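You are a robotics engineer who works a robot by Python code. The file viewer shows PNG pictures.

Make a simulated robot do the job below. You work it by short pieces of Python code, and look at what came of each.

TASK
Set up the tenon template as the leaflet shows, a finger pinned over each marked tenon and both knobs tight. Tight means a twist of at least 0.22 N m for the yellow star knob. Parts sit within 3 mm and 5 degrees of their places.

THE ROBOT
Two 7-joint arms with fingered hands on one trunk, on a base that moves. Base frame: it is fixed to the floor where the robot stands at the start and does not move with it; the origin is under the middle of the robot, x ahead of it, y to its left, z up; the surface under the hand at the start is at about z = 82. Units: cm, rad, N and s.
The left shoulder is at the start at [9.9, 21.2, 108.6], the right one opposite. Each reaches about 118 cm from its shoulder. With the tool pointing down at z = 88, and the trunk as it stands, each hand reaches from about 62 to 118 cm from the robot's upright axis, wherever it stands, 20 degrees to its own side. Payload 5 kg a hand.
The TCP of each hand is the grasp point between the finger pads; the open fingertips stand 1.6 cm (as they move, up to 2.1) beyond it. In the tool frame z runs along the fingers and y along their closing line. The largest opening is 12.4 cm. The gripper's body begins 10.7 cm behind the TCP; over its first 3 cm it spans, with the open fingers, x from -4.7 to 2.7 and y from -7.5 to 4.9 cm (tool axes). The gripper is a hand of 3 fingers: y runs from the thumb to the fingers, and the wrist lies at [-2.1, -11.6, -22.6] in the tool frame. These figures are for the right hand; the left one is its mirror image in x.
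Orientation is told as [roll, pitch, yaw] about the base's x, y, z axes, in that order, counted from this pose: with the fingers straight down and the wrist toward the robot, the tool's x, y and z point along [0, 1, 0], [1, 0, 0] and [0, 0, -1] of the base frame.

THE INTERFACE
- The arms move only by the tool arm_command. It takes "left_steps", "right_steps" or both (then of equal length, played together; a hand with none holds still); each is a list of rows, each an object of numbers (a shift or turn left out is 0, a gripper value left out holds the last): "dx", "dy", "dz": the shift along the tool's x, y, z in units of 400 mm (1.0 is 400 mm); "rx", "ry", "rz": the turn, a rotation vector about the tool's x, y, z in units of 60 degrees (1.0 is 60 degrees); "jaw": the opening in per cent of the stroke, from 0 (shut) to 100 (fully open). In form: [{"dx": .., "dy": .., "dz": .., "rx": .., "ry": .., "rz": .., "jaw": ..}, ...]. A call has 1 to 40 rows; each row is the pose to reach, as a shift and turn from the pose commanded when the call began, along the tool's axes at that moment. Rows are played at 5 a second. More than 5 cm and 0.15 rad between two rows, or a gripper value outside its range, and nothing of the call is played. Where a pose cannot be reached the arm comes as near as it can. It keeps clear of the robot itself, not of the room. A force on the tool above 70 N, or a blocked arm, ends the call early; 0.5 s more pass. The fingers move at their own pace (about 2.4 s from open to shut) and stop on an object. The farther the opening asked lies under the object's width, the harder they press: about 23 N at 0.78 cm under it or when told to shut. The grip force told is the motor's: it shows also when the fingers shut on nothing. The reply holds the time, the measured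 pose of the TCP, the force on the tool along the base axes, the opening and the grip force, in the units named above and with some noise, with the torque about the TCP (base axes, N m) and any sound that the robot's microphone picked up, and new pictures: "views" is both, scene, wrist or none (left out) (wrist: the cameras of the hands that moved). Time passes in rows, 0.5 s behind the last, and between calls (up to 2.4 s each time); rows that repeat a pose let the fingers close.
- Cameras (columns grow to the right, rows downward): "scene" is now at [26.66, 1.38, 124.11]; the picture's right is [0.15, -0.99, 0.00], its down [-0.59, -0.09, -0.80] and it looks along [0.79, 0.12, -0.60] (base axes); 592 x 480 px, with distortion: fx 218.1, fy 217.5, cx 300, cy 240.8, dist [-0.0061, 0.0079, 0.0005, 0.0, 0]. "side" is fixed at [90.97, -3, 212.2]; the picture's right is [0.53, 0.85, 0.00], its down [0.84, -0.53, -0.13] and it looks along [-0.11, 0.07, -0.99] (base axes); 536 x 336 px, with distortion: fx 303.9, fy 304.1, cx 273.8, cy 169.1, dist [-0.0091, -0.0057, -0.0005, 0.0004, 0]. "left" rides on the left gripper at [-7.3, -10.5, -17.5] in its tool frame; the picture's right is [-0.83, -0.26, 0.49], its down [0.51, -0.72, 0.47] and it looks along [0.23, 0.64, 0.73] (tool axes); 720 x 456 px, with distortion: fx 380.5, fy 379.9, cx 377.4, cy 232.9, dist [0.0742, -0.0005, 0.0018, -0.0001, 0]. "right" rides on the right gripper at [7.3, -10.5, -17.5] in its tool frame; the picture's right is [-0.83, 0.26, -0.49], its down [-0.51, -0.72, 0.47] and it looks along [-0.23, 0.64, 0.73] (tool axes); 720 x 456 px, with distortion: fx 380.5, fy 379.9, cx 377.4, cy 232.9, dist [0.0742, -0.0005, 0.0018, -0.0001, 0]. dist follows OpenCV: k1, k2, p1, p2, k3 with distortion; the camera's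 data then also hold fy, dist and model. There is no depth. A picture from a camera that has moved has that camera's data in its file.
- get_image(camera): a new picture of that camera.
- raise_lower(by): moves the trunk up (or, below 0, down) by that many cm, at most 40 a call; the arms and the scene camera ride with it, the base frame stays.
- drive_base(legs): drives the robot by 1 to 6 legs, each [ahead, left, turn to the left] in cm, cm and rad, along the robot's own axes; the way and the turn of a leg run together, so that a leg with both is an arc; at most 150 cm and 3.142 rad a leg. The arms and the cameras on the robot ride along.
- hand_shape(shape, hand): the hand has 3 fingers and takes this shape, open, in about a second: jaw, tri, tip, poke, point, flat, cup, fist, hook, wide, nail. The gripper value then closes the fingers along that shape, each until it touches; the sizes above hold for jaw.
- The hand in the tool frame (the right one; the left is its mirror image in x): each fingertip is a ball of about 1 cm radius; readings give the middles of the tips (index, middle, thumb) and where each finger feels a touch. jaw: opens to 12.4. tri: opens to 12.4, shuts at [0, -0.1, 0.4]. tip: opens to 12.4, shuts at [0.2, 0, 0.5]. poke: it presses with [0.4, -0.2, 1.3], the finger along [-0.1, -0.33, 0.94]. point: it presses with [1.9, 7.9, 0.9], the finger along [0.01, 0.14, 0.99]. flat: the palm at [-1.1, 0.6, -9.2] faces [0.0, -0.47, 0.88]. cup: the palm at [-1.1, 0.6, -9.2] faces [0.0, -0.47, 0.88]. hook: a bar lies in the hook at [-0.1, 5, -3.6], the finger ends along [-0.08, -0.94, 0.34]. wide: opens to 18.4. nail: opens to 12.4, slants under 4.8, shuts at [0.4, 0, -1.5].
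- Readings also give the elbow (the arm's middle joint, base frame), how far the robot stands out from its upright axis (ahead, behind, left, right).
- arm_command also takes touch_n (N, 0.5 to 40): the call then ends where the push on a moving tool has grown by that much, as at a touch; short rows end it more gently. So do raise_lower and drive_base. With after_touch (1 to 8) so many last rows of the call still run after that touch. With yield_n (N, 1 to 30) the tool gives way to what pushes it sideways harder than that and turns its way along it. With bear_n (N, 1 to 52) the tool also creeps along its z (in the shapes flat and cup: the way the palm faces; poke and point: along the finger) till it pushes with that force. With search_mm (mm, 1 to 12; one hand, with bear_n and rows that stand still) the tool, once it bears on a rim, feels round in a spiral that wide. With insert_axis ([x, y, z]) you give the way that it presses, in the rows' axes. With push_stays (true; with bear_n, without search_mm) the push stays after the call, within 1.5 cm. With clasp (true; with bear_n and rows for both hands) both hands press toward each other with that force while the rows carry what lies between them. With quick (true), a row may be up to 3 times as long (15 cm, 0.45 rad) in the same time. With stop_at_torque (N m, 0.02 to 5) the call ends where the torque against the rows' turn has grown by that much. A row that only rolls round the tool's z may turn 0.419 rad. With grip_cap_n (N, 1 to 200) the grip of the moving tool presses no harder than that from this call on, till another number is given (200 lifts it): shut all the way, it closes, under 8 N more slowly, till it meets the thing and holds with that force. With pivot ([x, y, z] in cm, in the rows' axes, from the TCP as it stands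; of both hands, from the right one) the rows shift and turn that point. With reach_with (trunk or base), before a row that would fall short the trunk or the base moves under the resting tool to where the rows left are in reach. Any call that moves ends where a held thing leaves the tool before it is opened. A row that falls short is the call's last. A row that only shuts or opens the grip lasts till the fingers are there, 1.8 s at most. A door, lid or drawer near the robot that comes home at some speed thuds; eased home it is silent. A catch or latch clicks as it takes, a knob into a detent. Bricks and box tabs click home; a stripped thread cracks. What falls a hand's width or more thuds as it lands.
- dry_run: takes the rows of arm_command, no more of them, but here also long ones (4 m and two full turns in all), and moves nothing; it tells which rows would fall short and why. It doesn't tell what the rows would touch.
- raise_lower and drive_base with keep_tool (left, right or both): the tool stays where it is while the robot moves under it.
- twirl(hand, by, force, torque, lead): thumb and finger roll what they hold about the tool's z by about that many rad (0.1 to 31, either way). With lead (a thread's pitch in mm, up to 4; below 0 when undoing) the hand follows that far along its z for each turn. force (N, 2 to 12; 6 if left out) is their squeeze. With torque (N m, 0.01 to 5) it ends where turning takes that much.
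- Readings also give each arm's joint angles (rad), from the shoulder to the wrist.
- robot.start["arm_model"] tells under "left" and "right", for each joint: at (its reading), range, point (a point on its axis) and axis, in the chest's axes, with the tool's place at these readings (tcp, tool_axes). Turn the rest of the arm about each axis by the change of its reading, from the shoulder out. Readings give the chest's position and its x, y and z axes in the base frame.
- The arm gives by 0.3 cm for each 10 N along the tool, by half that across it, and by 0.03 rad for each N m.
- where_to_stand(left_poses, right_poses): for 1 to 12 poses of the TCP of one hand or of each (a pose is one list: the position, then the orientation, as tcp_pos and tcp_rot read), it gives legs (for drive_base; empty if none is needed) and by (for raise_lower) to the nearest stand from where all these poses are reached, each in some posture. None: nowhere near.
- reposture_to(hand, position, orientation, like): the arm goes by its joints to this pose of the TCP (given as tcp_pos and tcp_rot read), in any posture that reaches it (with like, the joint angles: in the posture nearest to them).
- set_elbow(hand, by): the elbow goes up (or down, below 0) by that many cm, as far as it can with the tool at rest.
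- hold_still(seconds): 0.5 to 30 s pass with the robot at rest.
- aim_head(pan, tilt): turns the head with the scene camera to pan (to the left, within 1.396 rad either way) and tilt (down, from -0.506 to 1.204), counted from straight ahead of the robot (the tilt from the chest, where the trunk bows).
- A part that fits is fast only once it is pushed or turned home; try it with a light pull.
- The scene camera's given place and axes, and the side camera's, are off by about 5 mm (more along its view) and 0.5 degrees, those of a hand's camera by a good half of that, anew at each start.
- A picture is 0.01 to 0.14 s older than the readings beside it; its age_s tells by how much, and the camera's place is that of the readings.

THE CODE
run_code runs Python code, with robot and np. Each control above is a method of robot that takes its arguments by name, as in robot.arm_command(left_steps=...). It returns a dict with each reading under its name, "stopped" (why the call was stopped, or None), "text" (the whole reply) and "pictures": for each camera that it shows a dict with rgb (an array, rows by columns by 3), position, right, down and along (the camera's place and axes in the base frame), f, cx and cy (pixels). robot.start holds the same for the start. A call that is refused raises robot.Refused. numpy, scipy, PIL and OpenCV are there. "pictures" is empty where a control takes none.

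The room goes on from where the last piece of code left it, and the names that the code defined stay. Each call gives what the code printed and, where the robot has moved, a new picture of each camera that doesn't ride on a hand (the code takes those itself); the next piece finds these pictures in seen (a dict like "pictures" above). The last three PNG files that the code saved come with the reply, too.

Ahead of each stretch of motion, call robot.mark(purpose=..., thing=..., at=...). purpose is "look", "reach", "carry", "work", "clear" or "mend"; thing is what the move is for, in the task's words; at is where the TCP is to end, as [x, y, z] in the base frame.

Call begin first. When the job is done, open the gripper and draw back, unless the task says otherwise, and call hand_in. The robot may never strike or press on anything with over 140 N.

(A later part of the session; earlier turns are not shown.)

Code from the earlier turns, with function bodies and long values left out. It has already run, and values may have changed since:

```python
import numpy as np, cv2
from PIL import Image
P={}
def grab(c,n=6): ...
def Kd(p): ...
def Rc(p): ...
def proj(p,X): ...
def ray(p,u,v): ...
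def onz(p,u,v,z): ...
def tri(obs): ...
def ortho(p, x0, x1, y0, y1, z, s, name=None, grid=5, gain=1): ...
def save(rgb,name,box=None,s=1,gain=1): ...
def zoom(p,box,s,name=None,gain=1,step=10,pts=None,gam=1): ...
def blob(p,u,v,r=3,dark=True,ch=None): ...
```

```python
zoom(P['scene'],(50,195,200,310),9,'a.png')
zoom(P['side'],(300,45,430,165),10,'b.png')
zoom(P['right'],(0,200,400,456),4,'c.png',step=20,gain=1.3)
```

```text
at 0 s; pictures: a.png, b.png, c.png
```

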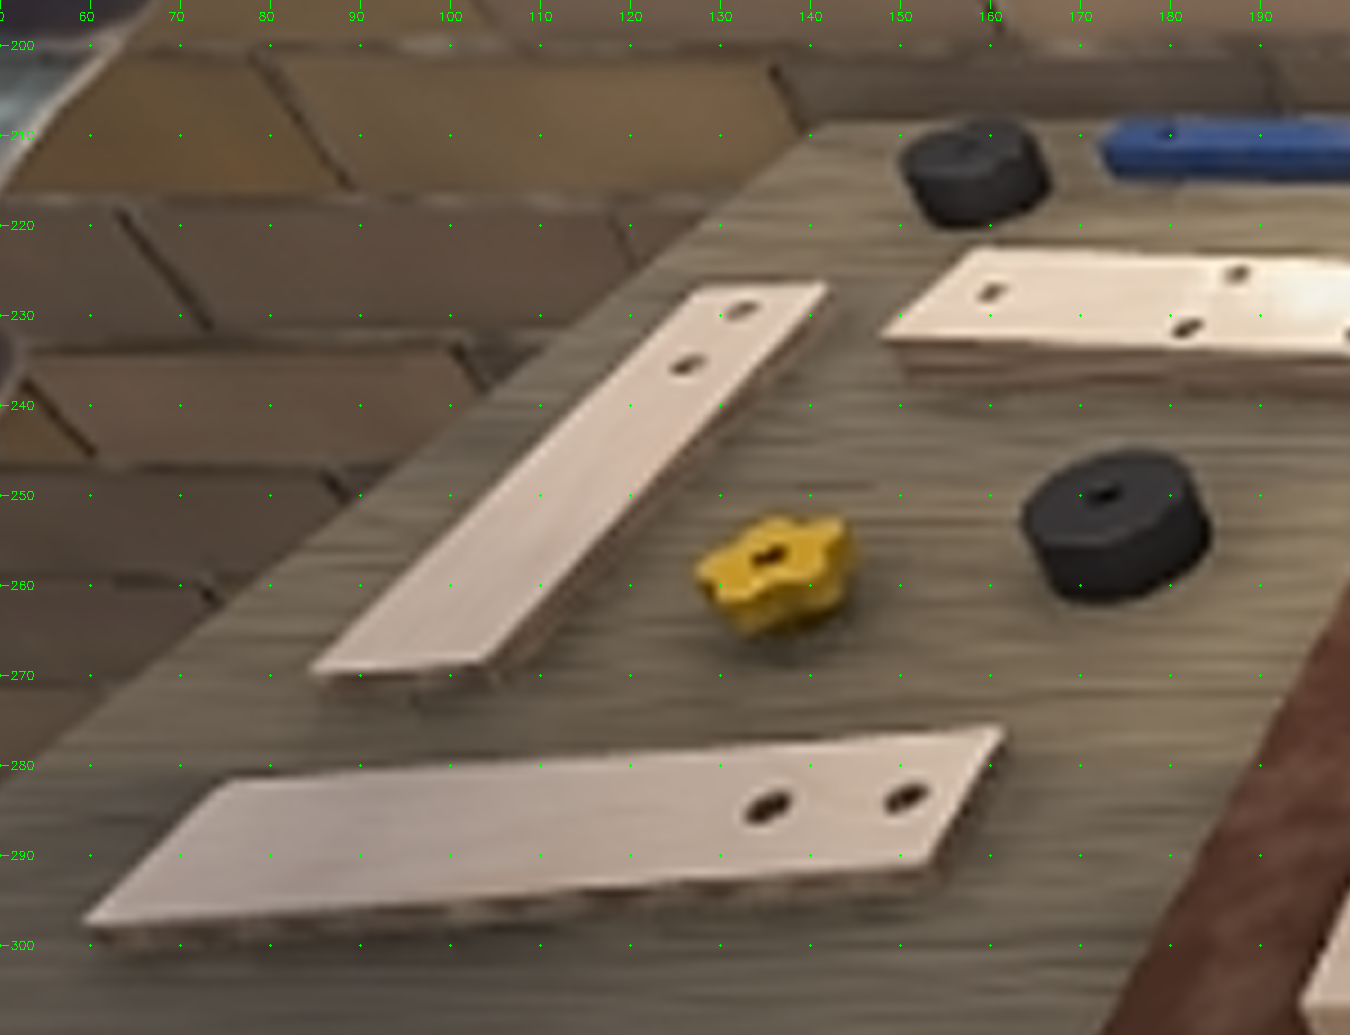

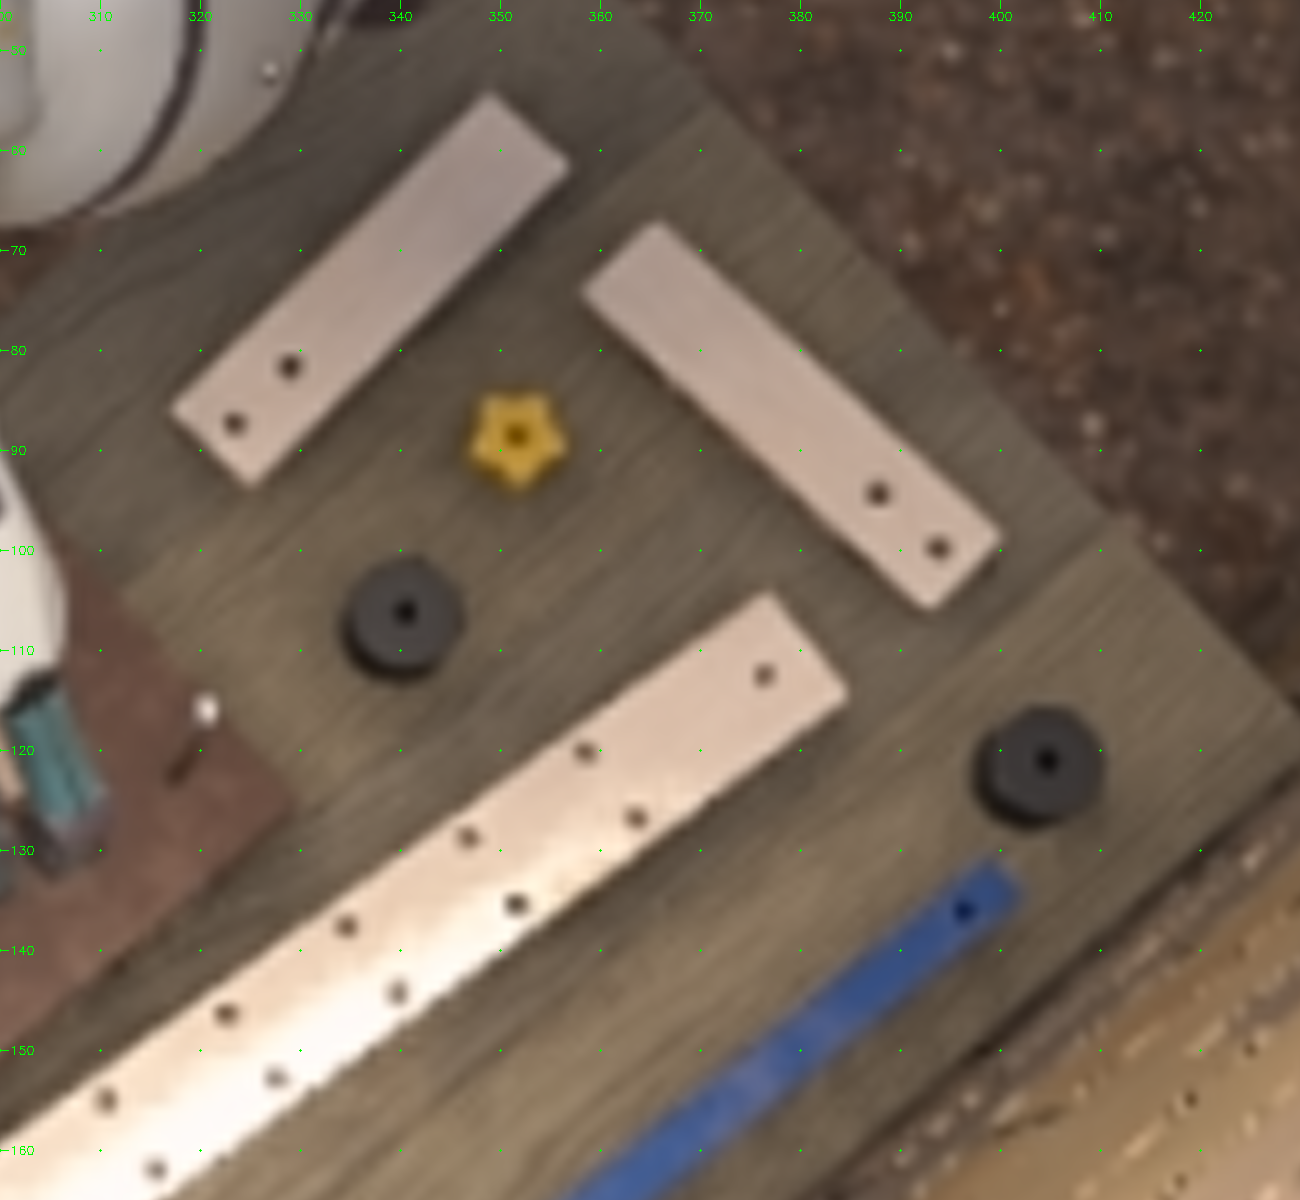

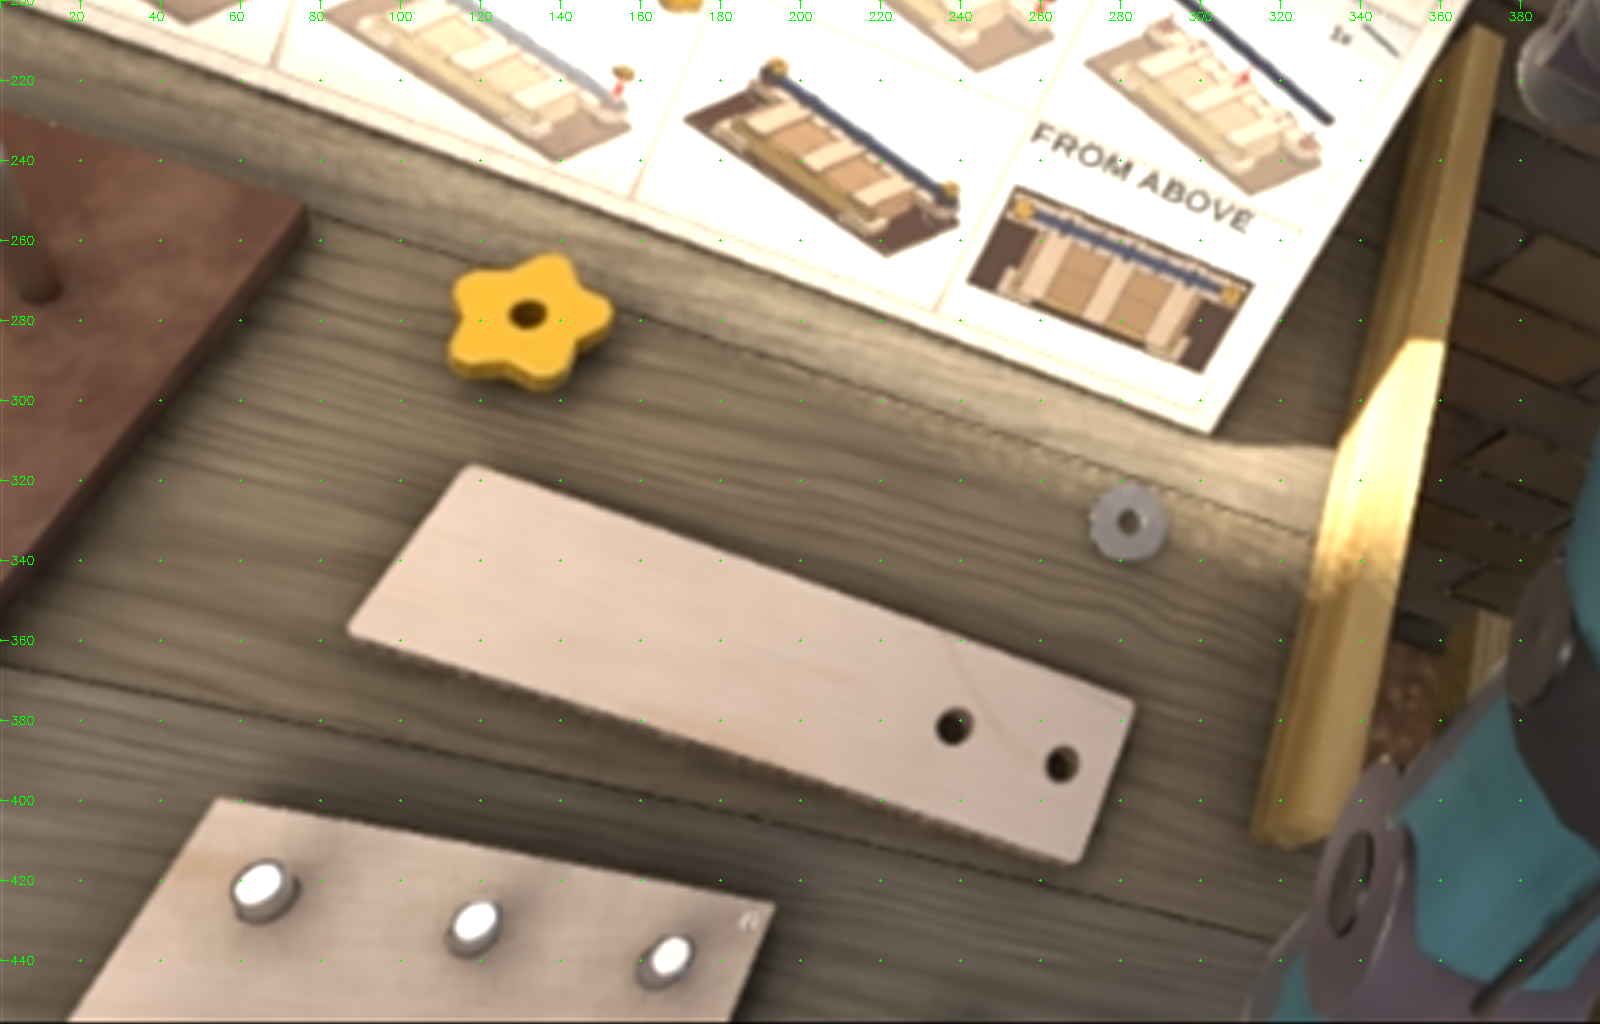

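```python
zoom(P['scene'],(380,200,560,325),8,'a.png')
zoom(P['side'],(130,170,250,320),8,'b.png')
zoom(P['left'],(140,320,400,456),5,'c.png',step=20,gain=1.3)
```

```text
at 0 s; pictures: a.png, b.png, c.png
```

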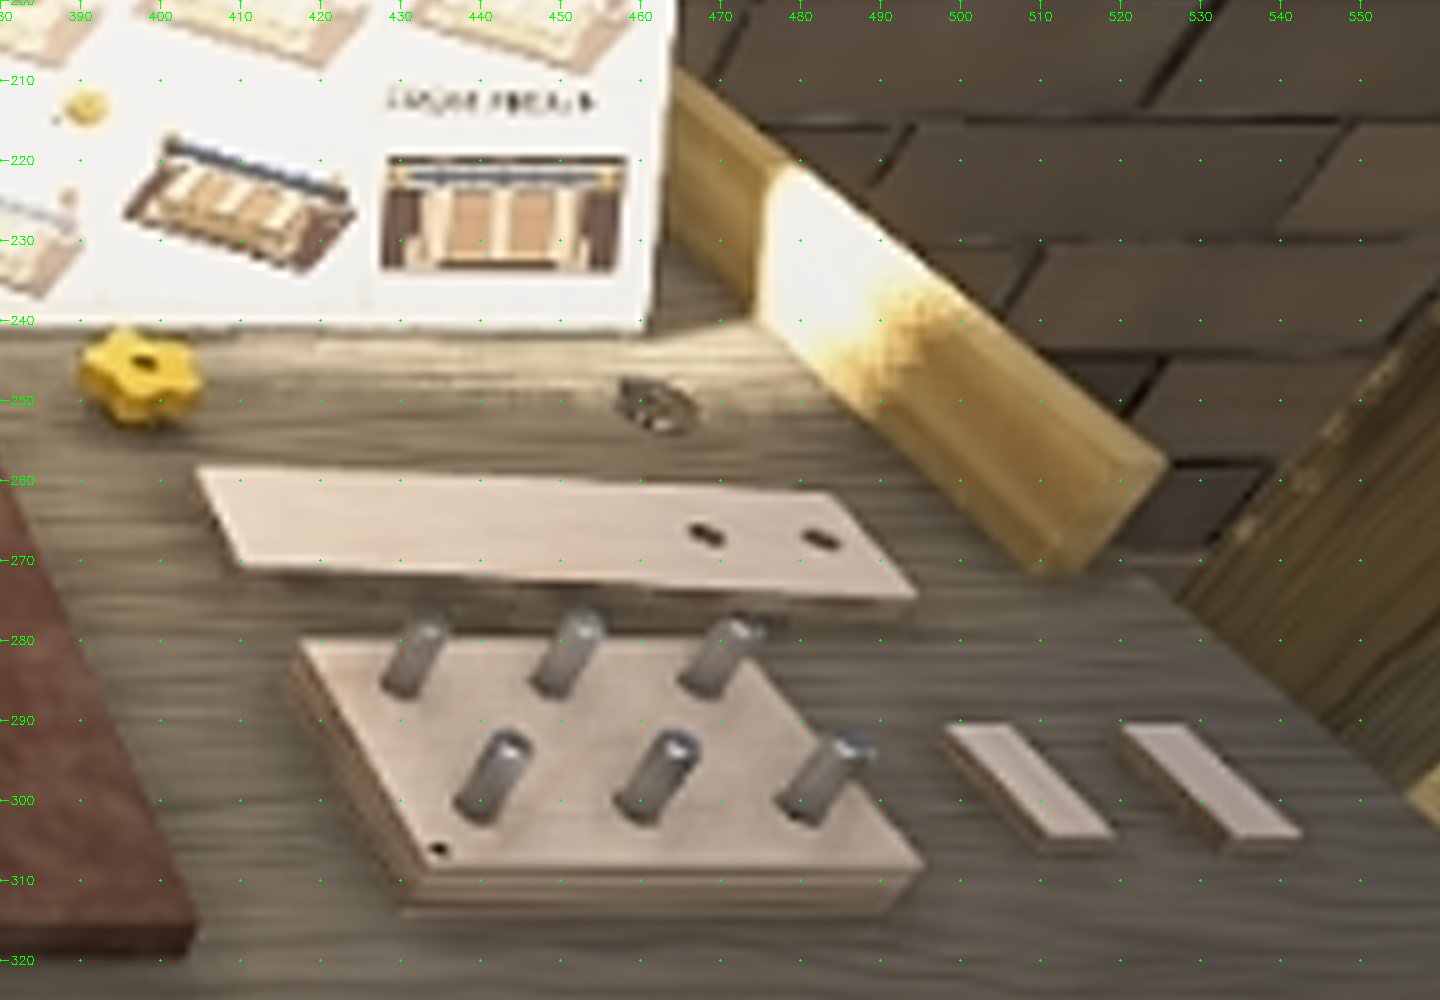

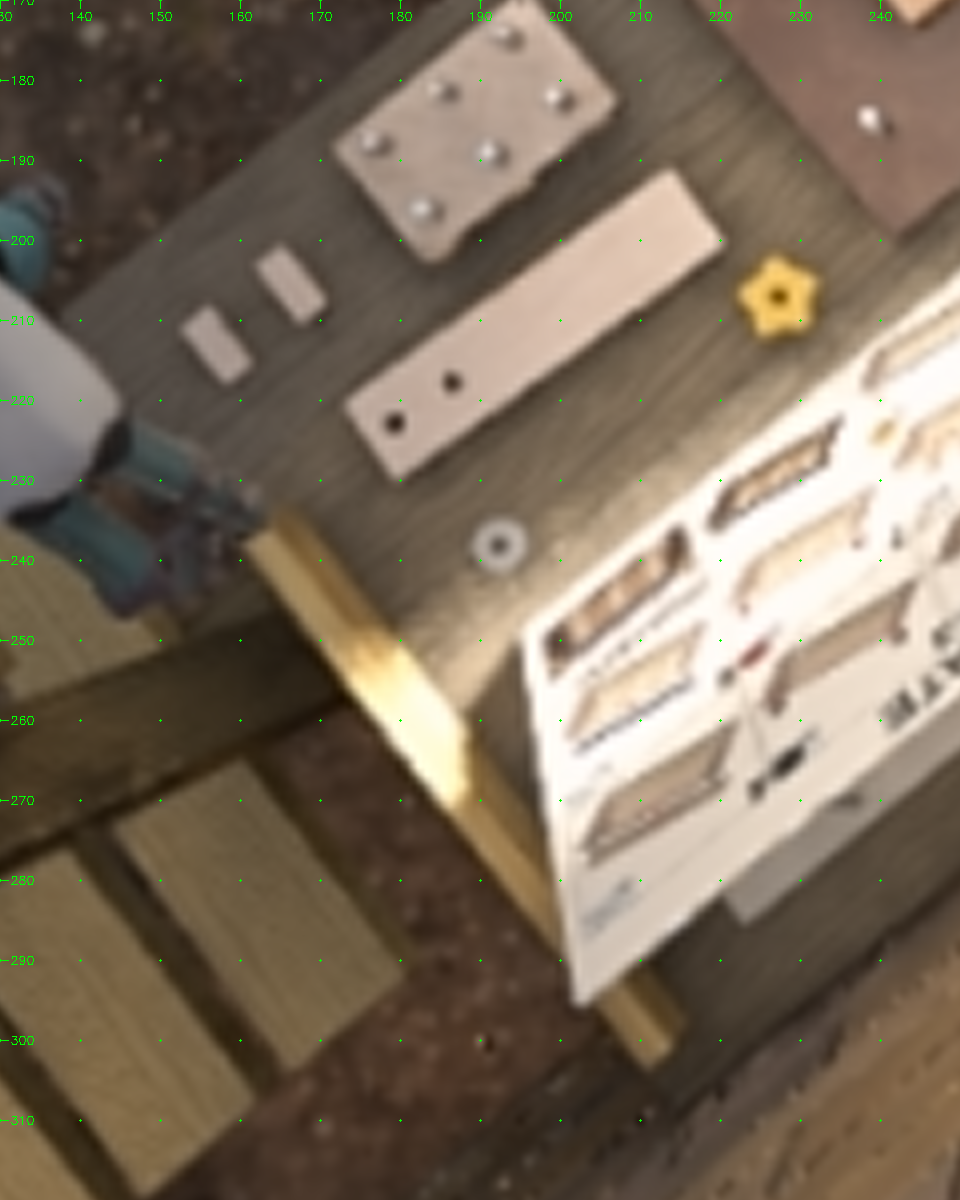

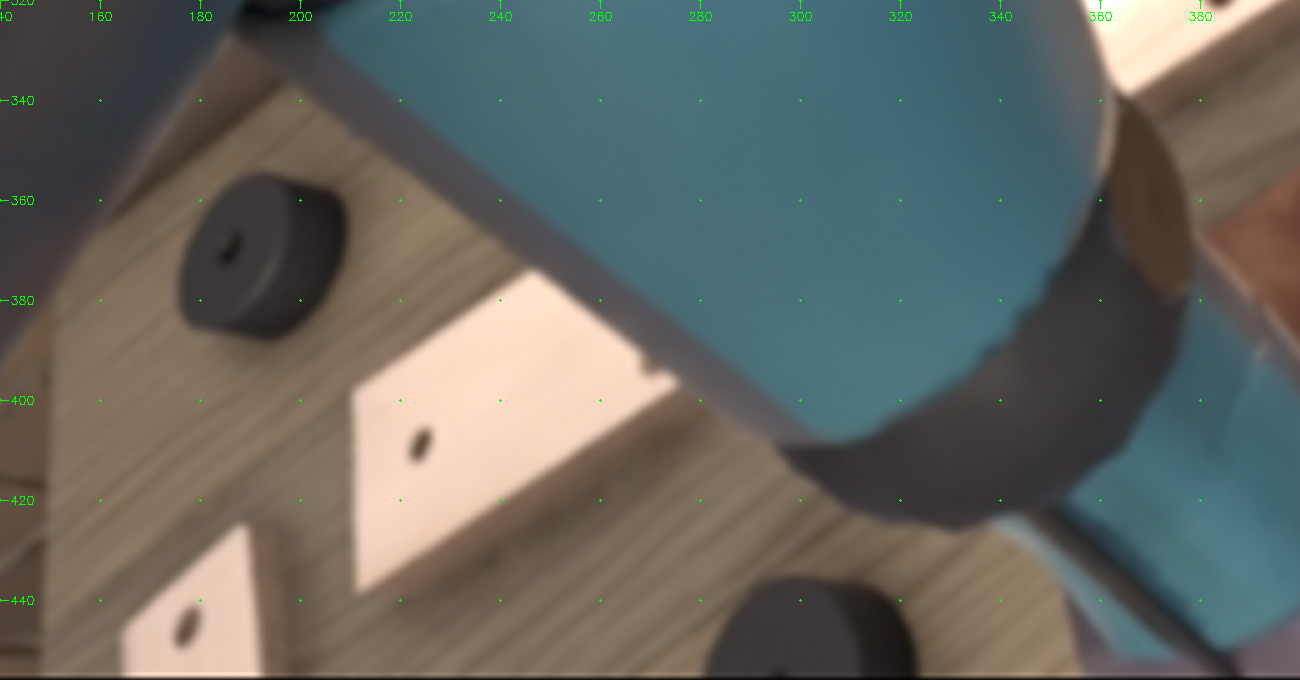

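```python
from scipy.optimize import least_squares
from scipy.spatial.transform import Rotation as Rot
F={
'railL':dict(scene=(160.1,227.4),side=(376.5,112.5),left=(224,409)),
'r1f':dict(scene=(187.4,225.4),side=(363.7,126.8)),'r1n':dict(scene=(181.9,231.4),side=(358.5,120.2)),
'r2n':dict(scene=(201.2,232.1),side=(346.8,128.7)),
'r3f':dict(scene=(224.5,226.7),side=(339.8,144.3)),'r3n':dict(scene=(220.9,233),side=(334.7,137.6)),
'r4f':dict(scene=(243.7,227.4),side=(327.6,152.8),left=(375.5,296)),'r4n':dict(scene=(240.7,233.8),side=(322.7,146.3),left=(384,318)),
'r5f':dict(scene=(263,228.2),side=(315.6,162),left=(414.3,270.8)),'r5n':dict(scene=(260.7,234.4),side=(310.7,155),left=(425,291.7)),
'railR':dict(scene=(287.8,232),side=(297,170.2),left=(475,245.7)),
'redN':dict(scene=(308.6,229.8),side=(289.9,186.1),left=(506.8,203.6)),
'redF':dict(scene=(307.5,219),side=(301,198.5),left=(476,175.7)),
'blueR':dict(scene=(291.2,210.6),side=(320.2,198.3),left=(424,180.8)),
'blueL':dict(scene=(179.9,209.8),side=(396.4,136)),
'blkN':dict(scene=(172.7,250),side=(340.6,106.2)),
'blkF':dict(scene=(157.3,211.5),side=(404.7,121.1),left=(186,369.5)),
'knobL':dict(scene=(135.4,256.7),side=(351.8,88.5)),
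'knobR':dict(scene=(398,245.2),side=(227.3,207),right=(132,278.4)),
'fA1':dict(scene=(150.7,283.6),side=(323.5,87.3)),'fA2':dict(scene=(135.3,284.6),side=(329,81.6)),
'fB1':dict(scene=(132.4,229.4),side=(393.9,99.8),left=(177.4,445.2)),'fB2':dict(scene=(126.4,235.5),side=(387.8,94.3)),
'fC1':dict(scene=(482.6,267.4),side=(179.3,222.8),right=(265.5,391)),'fC2':dict(scene=(468.3,266.8),side=(186.5,217.7),right=(238.7,381.4)),
}
for k in F:
    for c in F[k]:
        r={'scene':3,'side':2.5,'left':4.5,'right':7}[c]
        if k.startswith('f') and c=='scene': r=3.8
        u,v=blob(P[c],*F[k][c],r=r,ch=0 if k[:3] in('red','kno') else (2 if k[:4]=='blue' else None))
        if np.hypot(u-F[k][c][0],v-F[k][c][1])<0.6: F[k][c]=(u,v)
        else: print('keep',k,c,u,v)
F.update({
'washF':dict(scene=(310.2,212.1),side=(308.8,212.1),left=(461.5,152.5)),
'washR':dict(scene=(462,250.7),side=(192.4,238.1),right=(282,330.5)),
'studLt':dict(scene=(206.1,225.8),side=(320.7,115.9)),
'studRt':dict(scene=(372.2,224.8),side=(238.5,184.8)),
'studLb':dict(scene=(214.4,254.7),side=(317.6,122.6)),
'studRb':dict(scene=(366.5,254.2),right=(10.5,272)),
'wpFR':dict(scene=(354.7,246.7),side=(244,173.2)),
'wpFL':dict(scene=(223.8,247.4),side=(295,130),left=(418,398.5)),
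'wpNR':dict(scene=(366.3,284.7),side=(223.6,149)),
'baseFR':dict(scene=(373.8,244.6),side=(242,199.4),right=(76.5,251.5)),
'baseFL':dict(scene=(208.5,245.3),side=(329.5,125.5)),
'baseNR':dict(scene=(404.5,315.2),side=(206.2,156.3)),
'stopRo':dict(scene=(378,306),side=(216,147.3)),
'stopRi':dict(scene=(366.5,299),side=(222.3,147.6)),
'pinF1':dict(scene=(433.7,278),side=(199.4,182),right=(64.3,421.7)),
'pinF2':dict(scene=(453.5,277.8),side=(191,188.9),right=(119.3,430.3)),
'pinF3':dict(scene=(473,278.3),side=(182.6,196.1),right=(167.8,438.8)),
'pinN1':dict(scene=(443.8,292.8),side=(192.8,174.2)),
'pinN2':dict(scene=(464.8,292.8),side=(184.7,181)),
'pinN3':dict(scene=(486,293.2),side=(176.2,187.7)),
'fCa':dict(scene=(404.3,258.2),side=(220.6,200),right=(117.3,315.3)),
'fCb':dict(scene=(409.8,270.8),side=(213.9,190.9),right=(86.3,358)),
'fCc':dict(scene=(494.8,274.6),side=(172.8,220.8),right=(269.7,416.3)),
'fCd':dict(scene=(483.7,261.6),side=(179.5,230.3),right=(284,376.3)),
'blockFL':dict(scene=(417.3,280),side=(207.3,182.6),right=(54,399.3)),
'stripN':dict(scene=(525.8,257.7),side=(160.6,237.8)),
'stripFo':dict(side=(211.7,303.5),right=(376,209.7)),
'leafL':dict(scene=(325.8,240.2),side=(273,185.7),left=(569,203.3)),
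'leafR':dict(scene=(460.6,241.3),side=(195.2,249.2),right=(302.7,308.3)),
})
def corr(p,d):
    q=dict(p); R=Rc(p)
    R2=Rot.from_rotvec(d[3:6]).as_matrix().T@R
    q['position']=np.array(p['position'])+R.T@d[:3]
    q['right'],q['down'],q['along']=R2
    return q
cams=['scene','side','left','right']
names=list(F)
X0=np.array([tri([(P[c],)+tuple(F[k][c]) for c in F[k]])[0] for k in names])
sig={'scene':[.4,.4,.7,.007,.007,.007],'side':[.4,.4,.7,.007,.007,.007],'left':[.22,.22,.35,.004,.004,.004],'right':[.22,.22,.35,.004,.004,.004]}
railk=[k for k in names if k[0]=='r' and k[:3]!='red']
fk=[k for k in names if k[0]=='f']
pk=[k for k in names if k[:3]=='pin']
def res(x):
    D=x[:24].reshape(4,6); X=x[24:].reshape(-1,3); o=[]
    Q={c:corr(P[c],D[i]) for i,c in enumerate(cams)}
    for i,c in enumerate(cams):
        o+=list(D[i]/sig[c])
        idx=[j for j,k in enumerate(names) if c in F[k]]
        w=np.array([0.2 if j<25 else 0.5 for j in idx])[:,None]*(1.5 if c in('left','right') else 1)
        o+=list(((proj(Q[c],X[idx])-np.array([F[names[j]][c] for j in idx]))/w).ravel())
    for grp in [railk,fk,pk,['redN','redF'],['blkN','blkF'],['knobL','knobR'],['washF','washR'],['blueL','blueR'],['studLt','studRt'],['wpFR','wpFL','wpNR'],['baseFR','baseFL','baseNR','studLb','studRb']]:
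        z=np.array([X[names.index(k),2] for k in grp]); o+=list((z-z.mean())/0.03)
    return np.array(o)
s=least_squares(res,np.r_[np.zeros(24),X0.ravel()],loss='soft_l1')
D={c:s.x[6*i:6*i+6] for i,c in enumerate(cams)}
X=dict(zip(names,s.x[24:].reshape(-1,3)))
np.set_printoptions(precision=3,suppress=True,linewidth=150)
print(D)
Q={c:corr(P[c],D[c]) for c in cams}
for k in names: print(k,np.round(X[k],2),{c:np.round(proj(Q[c],X[k])-F[k][c],1).tolist() for c in F[k]})
```

```text
keep r1f scene 187.48713532513185 222.77578910369073
keep r1n scene 181.9727698869495 234.0258584031277
keep r2n scene 201.0383716791133 234.13824898948198
keep r3f scene 224.5452238603766 224.28185025711102
keep r3n scene 220.50508159682587 235.57444007966816
keep r4f scene 243.45936728947962 224.8828168723846
keep r4n scene 240.34272801815374 236.50942074585407
keep r5n scene 260.6796109942672 237.1978238119002
keep blueR side 321.04715369642076 199.75698168672784
keep blueL scene 179.58502332247883 206.1374077473377
keep blkF left 186.18899791153675 370.133266388561
keep fB1 scene 132.39042058967348 225.19097818516568
keep fC2 right 238.2135061028789 381.79309879048554
{'scene': array([ 0.538, -0.132,  0.133, -0.001, -0.003,  0.011]), 'side': array([ 0.093, -0.037, -0.106,  0.001, -0.003, -0.001]), 'left': array([ 0.018,  0.093,  0.201, -0.002, -0.002,  0.003]), 'right': array([ 0.009, -0.018, -0.214, -0.001,  0.001,  0.   ])}
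railL [79.79 56.19 84.74] {'scene': [0.1, -0.0], 'side': [-0.1, -0.1], 'left': [-0.1, 0.0]}
r1f [82.14 47.86 84.75] {'scene': [-0.1, 0.0], 'side': [-0.1, 0.1]}
r1n [78.59 47.63 84.75] {'scene': [-0.1, -0.0], 'side': [-0.0, 0.1]}
r2n [79.01 41.19 84.75] {'scene': [-0.1, 0.1], 'side': [-0.1, 0.3]}
r3f [83.04 35.   84.75] {'scene': [0.1, 0.0], 'side': [0.1, -0.1]}
r3n [79.43 34.67 84.75] {'scene': [-0.1, -0.0], 'side': [-0.1, 0.0]}
r4f [83.44 28.54 84.76] {'scene': [-0.0, 0.1], 'side': [0.2, 0.2], 'left': [0.1, 0.1]}
r4n [79.89 28.26 84.75] {'scene': [-0.1, -0.1], 'side': [0.0, -0.1], 'left': [0.2, -0.1]}
r5f [83.92 22.12 84.75] {'scene': [0.1, 0.0], 'side': [0.0, -0.2], 'left': [-0.0, -0.0]}
r5n [80.35 21.85 84.75] {'scene': [-0.1, -0.0], 'side': [-0.1, 0.1], 'left': [0.0, 0.0]}
railR [82.72 13.56 84.75] {'scene': [0.2, 0.1], 'side': [0.1, -0.2], 'left': [-0.0, -0.1]}
redN [86.77  7.38 83.51] {'scene': [0.1, 0.0], 'side': [0.0, -0.0], 'left': [-0.0, -0.0]}
redF [93.67  8.57 83.51] {'scene': [0.1, -0.1], 'side': [0.1, 0.0], 'left': [0.0, 0.2]}
blueR [97.87 15.38 84.1 ] {'scene': [0.1, 0.1], 'side': [-0.0, -0.0], 'left': [-0.1, -0.0]}
blueL [92.98 57.76 84.1 ] {'scene': [-0.2, -0.0], 'side': [-0.1, 0.2]}
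blkN [69.25 44.51 84.93] {'scene': [-0.0, -0.1], 'side': [-0.1, -0.0]}
blkF [89.47 64.32 84.94] {'scene': [0.0, 0.2], 'side': [0.1, -0.0], 'left': [-0.0, -0.0]}
knobL [65.15 53.08 84.84] {'scene': [-0.0, 0.0], 'side': [0.0, 0.1]}
knobR [ 80.29 -19.45  84.84] {'scene': [-0.0, -0.0], 'side': [-0.0, -0.1], 'right': [0.0, -0.0]}
fA1 [57.78 43.45 83.52] {'scene': [0.0, -0.0], 'side': [0.0, -0.1]}
fA2 [56.91 46.97 83.53] {'scene': [-0.0, 0.0], 'side': [-0.0, 0.1]}
fB1 [79.04 66.53 83.53] {'scene': [-0.0, 0.0], 'side': [0.0, -0.0], 'left': [0.0, -0.0]}
fB2 [75.53 65.76 83.52] {'scene': [0.1, -0.0], 'side': [0.0, -0.2]}
fC1 [ 75.19 -40.04  83.53] {'scene': [-0.0, 0.1], 'side': [0.1, 0.0], 'right': [0.1, 0.0]}
fC2 [ 74.97 -36.49  83.53] {'scene': [-0.0, -0.0], 'side': [0.1, 0.1], 'right': [-0.0, 0.1]}
washF [100.27   8.33  82.51] {'scene': [0.1, 0.2], 'side': [-0.0, 0.0], 'left': [-0.2, 0.0]}
washR [ 83.44 -38.78  82.51] {'scene': [-0.1, -0.3], 'side': [0.2, -0.1], 'right': [0.1, 0.3]}
studLt [69.92 32.14 93.8 ] {'scene': [-0.1, -0.0], 'side': [-0.1, 0.2]}
studRt [ 76.02 -10.08  93.8 ] {'scene': [0.1, 0.0], 'side': [0.2, -0.1]}
studLb [69.9  32.37 84.01] {'scene': [0.0, -0.0], 'side': [0.0, -0.1]}
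studRb [ 76.05 -10.04  84.01] {'scene': [-0.9, -0.3], 'right': [0.2, 0.5]}
wpFR [72.49 -6.13 89.06] {'scene': [-0.1, -0.1], 'side': [-0.2, -0.1]}
wpFL [67.82 25.72 89.06] {'scene': [6.3, -0.1], 'side': [8.2, -6.7], 'left': [0.0, 0.2]}
wpNR [59.63 -7.92 89.07] {'scene': [0.0, 0.2], 'side': [0.3, 0.2]}
baseFR [ 80.8  -12.84  84.01] {'scene': [0.0, -0.0], 'side': [-0.3, 0.2], 'right': [-0.1, -0.1]}
baseFL [73.72 36.1  84.01] {'scene': [0.1, 0.0], 'side': [0.1, -0.2]}
baseNR [ 56.92 -16.29  84.01] {'scene': [-0.1, -0.0], 'side': [-0.4, 0.1]}
stopRo [ 56.53 -10.4   86.52] {'scene': [0.0, 0.0], 'side': [0.1, -0.0]}
stopRi [58.03 -8.25 86.48] {'scene': [-0.0, -0.0], 'side': [-0.0, 0.0]}
pinF1 [ 65.56 -23.75  87.22] {'scene': [0.2, 0.1], 'side': [-0.2, 0.1], 'right': [-0.2, -0.3]}
pinF2 [ 66.24 -28.13  87.22] {'scene': [-0.0, 0.1], 'side': [-0.2, 0.2], 'right': [-0.1, -0.1]}
pinF3 [ 66.87 -32.46  87.22] {'scene': [-0.1, -0.4], 'side': [-0.1, -0.1], 'right': [0.1, 0.3]}
pinN1 [ 61.36 -24.38  87.22] {'scene': [-0.0, 0.1], 'side': [-0.0, 0.1]}
pinN2 [ 61.98 -28.72  87.22] {'scene': [-0.1, 0.1], 'side': [-0.2, 0.1]}
pinN3 [ 62.51 -33.05  87.22] {'scene': [-0.1, 0.0], 'side': [-0.2, 0.1]}
fCa [ 76.3  -20.62  83.52] {'scene': [-0.1, -0.1], 'side': [-0.1, 0.4], 'right': [-0.1, 0.2]}
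fCb [ 71.35 -21.01  83.52] {'scene': [0.3, -0.1], 'side': [-0.1, 0.0], 'right': [-0.2, -0.2]}
fCc [ 72.89 -41.85  83.52] {'scene': [0.4, -0.0], 'side': [0.2, -0.3], 'right': [-0.1, -0.3]}
fCd [ 77.75 -41.51  83.52] {'scene': [0.0, 0.0], 'side': [-0.0, -0.3], 'right': [0.1, -0.1]}
blockFL [ 67.09 -21.4   84.56] {'scene': [0.2, 0.1], 'side': [0.0, 0.1], 'right': [-0.1, -0.2]}
stripN [ 76.49 -48.9   86.96] {'scene': [-0.2, -0.0], 'side': [-1.1, -0.0]}
stripFo [109.64 -44.03  86.93] {'side': [-0.1, 0.1], 'right': [-0.2, -0.1]}
leafL [82.81  1.48 82.72] {'scene': [-0.1, -0.1], 'side': [0.1, 0.1], 'left': [0.1, 0.0]}
leafR [ 87.88 -40.11  82.68] {'scene': [-0.1, 0.1], 'side': [-0.1, -0.2], 'right': [0.2, -0.2]}
at 0 s; pictures: none, as the robot has not moved
```

```python
F['wpFL'].pop('left')
SL=np.array([69.91,32.2]); SR=np.array([76.03,-10.06])
JY=np.arctan2((SL-SR)[0]*-1,(SL-SR)[1]); U=np.array([np.cos(JY),np.sin(JY),0]); V=np.array([-np.sin(JY),np.cos(JY),0]); JO=np.r_[(SL+SR)/2,0]
def toJ(X): X=np.asarray(X)-JO; return np.array([X@U,X@V,X[2]])
def frJ(u,v,z): return JO+u*U+v*V+np.array([0,0,z])
print(JY,JO)
for k in names: print(k,np.round(toJ(X[k]),2))
def T(**o):
    x,e=tri([(Q[c],)+tuple(o[c]) for c in o]); return np.round(x,2),np.round(toJ(x),2),e
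print('wpFL',T(scene=(223.8,247.4),side=(295,130)))
print('leafTR',T(scene=(471,141),side=(202.3,295.8),right=(406.5,134.5)))
print('leafTL',T(scene=(328,141.8),side=(301,215.2)))
print('leaf foot L',T(scene=(322.7,211),side=(301.5,221),left=(483.3,129.5)))
print('table FL',T(scene=(140.7,208.5),side=(431,120)))
for nm,c,u,v in [('wallfoot','left',380,184),('wallfoot','left',480,108),('tableedge','left',380,193),('tableedge','left',500,104),('tableedge','scene',250,207.7),('tableedge','scene',310,208),('tableedge','side',400,150)]:
    print(nm,toJ(onz(Q[c],u,v,82.35)))
for nm,c,u,v,z in [('wpNL','scene',207.3,285,89.06),('stopLi','scene',207,299.3,86.5),('stopLo','scene',194.6,306.4,86.5),('stopLin','scene',230,299.4,86.5),('stopRin','scene',342.7,299,86.5)]:
    print(nm,toJ(onz(Q[c],u,v,z)))
for u,v in [(214,284.5),(237.3,284.5),(275,284.5),(298.2,284.5),(336.2,284.5),(359.6,284.5)]: print('mark',toJ(onz(Q['scene'],u,v,89.06)))
zoom(P['left'],(330,20,560,240),5,'a.png',step=20,gain=1.4)
zoom(P['right'],(280,190,400,430),5,'b.png',step=10,gain=1.2)
save(P['scene']['rgb'],'c.png',(100,0,330,240),5)
```

```text
0.14381796368087052 [72.97 11.07  0.  ]
railL [13.22 43.68 84.74]
r1f [14.35 35.1  84.75]
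r1n [10.81 35.38 84.75]
r2n [10.29 28.94 84.75]
r3f [13.4  22.24 84.75]
r3n [ 9.78 22.43 84.75]
r4f [12.87 15.78 84.76]
r4n [ 9.32 16.02 84.75]
r5f [12.42  9.36 84.75]
r5n [ 8.85  9.61 84.75]
railR [10.    1.07 84.75]
redN [13.13 -5.63 83.51]
redF [20.13 -5.44 83.51]
blueR [25.26  0.7  84.1 ]
blueL [26.5  43.34 84.1 ]
blkN [ 1.11 33.63 84.93]
blkF [23.96 50.34 84.94]
knobL [-1.71 42.7  84.84]
knobR [  2.87 -31.25  84.84]
fA1 [-10.39  34.22  83.52]
fA2 [-10.74  37.83  83.53]
fB1 [13.96 54.02 83.53]
fB2 [10.37 53.76 83.52]
fC1 [ -5.13 -50.9   83.53]
fC2 [ -4.83 -47.35  83.53]
washF [26.63 -6.63 82.51]
washR [  3.22 -50.84  82.51]
studLt [ 0.   21.29 93.8 ]
studRt [ -0.01 -21.37  93.8 ]
studLb [ 0.01 21.52 84.01]
studRb [  0.02 -21.34  84.01]
wpFR [ -2.94 -16.95  89.06]
wpFL [-2.99 15.24 89.06]
wpNR [-15.93 -16.88  89.07]
baseFR [  4.32 -24.78  84.01]
baseFL [ 4.33 24.66 84.01]
baseNR [-19.81 -24.77  84.01]
stopRo [-19.35 -18.89  86.52]
stopRi [-17.55 -16.98  86.48]
pinF1 [-12.32 -33.4   87.22]
pinF2 [-12.28 -37.84  87.22]
pinF3 [-12.27 -42.21  87.22]
pinN1 [-16.57 -33.42  87.22]
pinN2 [-16.57 -37.8   87.22]
pinN3 [-16.67 -42.16  87.22]
fCa [ -1.25 -31.84  83.52]
fCb [ -6.2  -31.51  83.52]
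fCc [ -7.66 -52.37  83.52]
fCd [ -2.81 -52.72  83.52]
blockFL [-10.47 -31.29  84.56]
stripN [ -5.11 -59.86  86.96]
stripFo [ 28.39 -59.78  86.93]
leafL [  8.36 -10.9   82.72]
leafR [  7.42 -52.79  82.68]
wpFL (array([67.3, 23.9, 89.5]), array([-3.78, 13.51, 89.5 ]), [array([11.9,  0.4]), array([ 3.9, -5.8])])
leafTR (array([102.64, -38.27, 108.63]), array([ 22.3 , -53.08, 108.63]), [array([-0.7, -0. ]), array([-0.2, -0.1]), array([0.8, 0.7])])
leafTL (array([ 97.88,   3.24, 108.53]), array([ 23.53, -11.32, 108.53]), [array([-0.2, -0. ]), array([-0.2,  0.1])])
leaf foot L (array([101.76,   3.72,  82.63]), array([ 27.44, -11.4 ,  82.63]), [array([-0.1, -0.1]), array([0., 0.]), array([0.3, 0.2])])
table FL (array([94.99, 76.34, 82.18]), array([31.15, 61.44, 82.18]), [array([1.4, 0.2]), array([ 0.5, -1. ])])
wallfoot [32.926  6.691 82.35 ]
wallfoot [ 32.135 -13.779  82.35 ]
tableedge [31.137  7.567 82.35 ]
tableedge [ 29.944 -16.103  82.35 ]
tableedge [30.984 17.493 82.35 ]
tableedge [30.381 -6.615 82.35 ]
tableedge [32.21  41.191 82.35 ]
wpNL [-15.825  16.717  89.06 ]
stopLi [-17.551  16.866  86.5  ]
stopLo [-19.346  18.814  86.5  ]
stopLin [-17.589  11.94   86.5  ]
stopRin [-17.549 -11.958  86.5  ]
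mark [-15.69   15.331  89.06 ]
mark [-15.709  10.356  89.06 ]
mark [-15.738   2.342  89.06 ]
mark [-15.757  -2.569  89.06 ]
mark [-15.789 -10.581  89.06 ]
mark [-15.81  -15.498  89.06 ]
at 0 s; pictures: a.png, b.png, c.png
```

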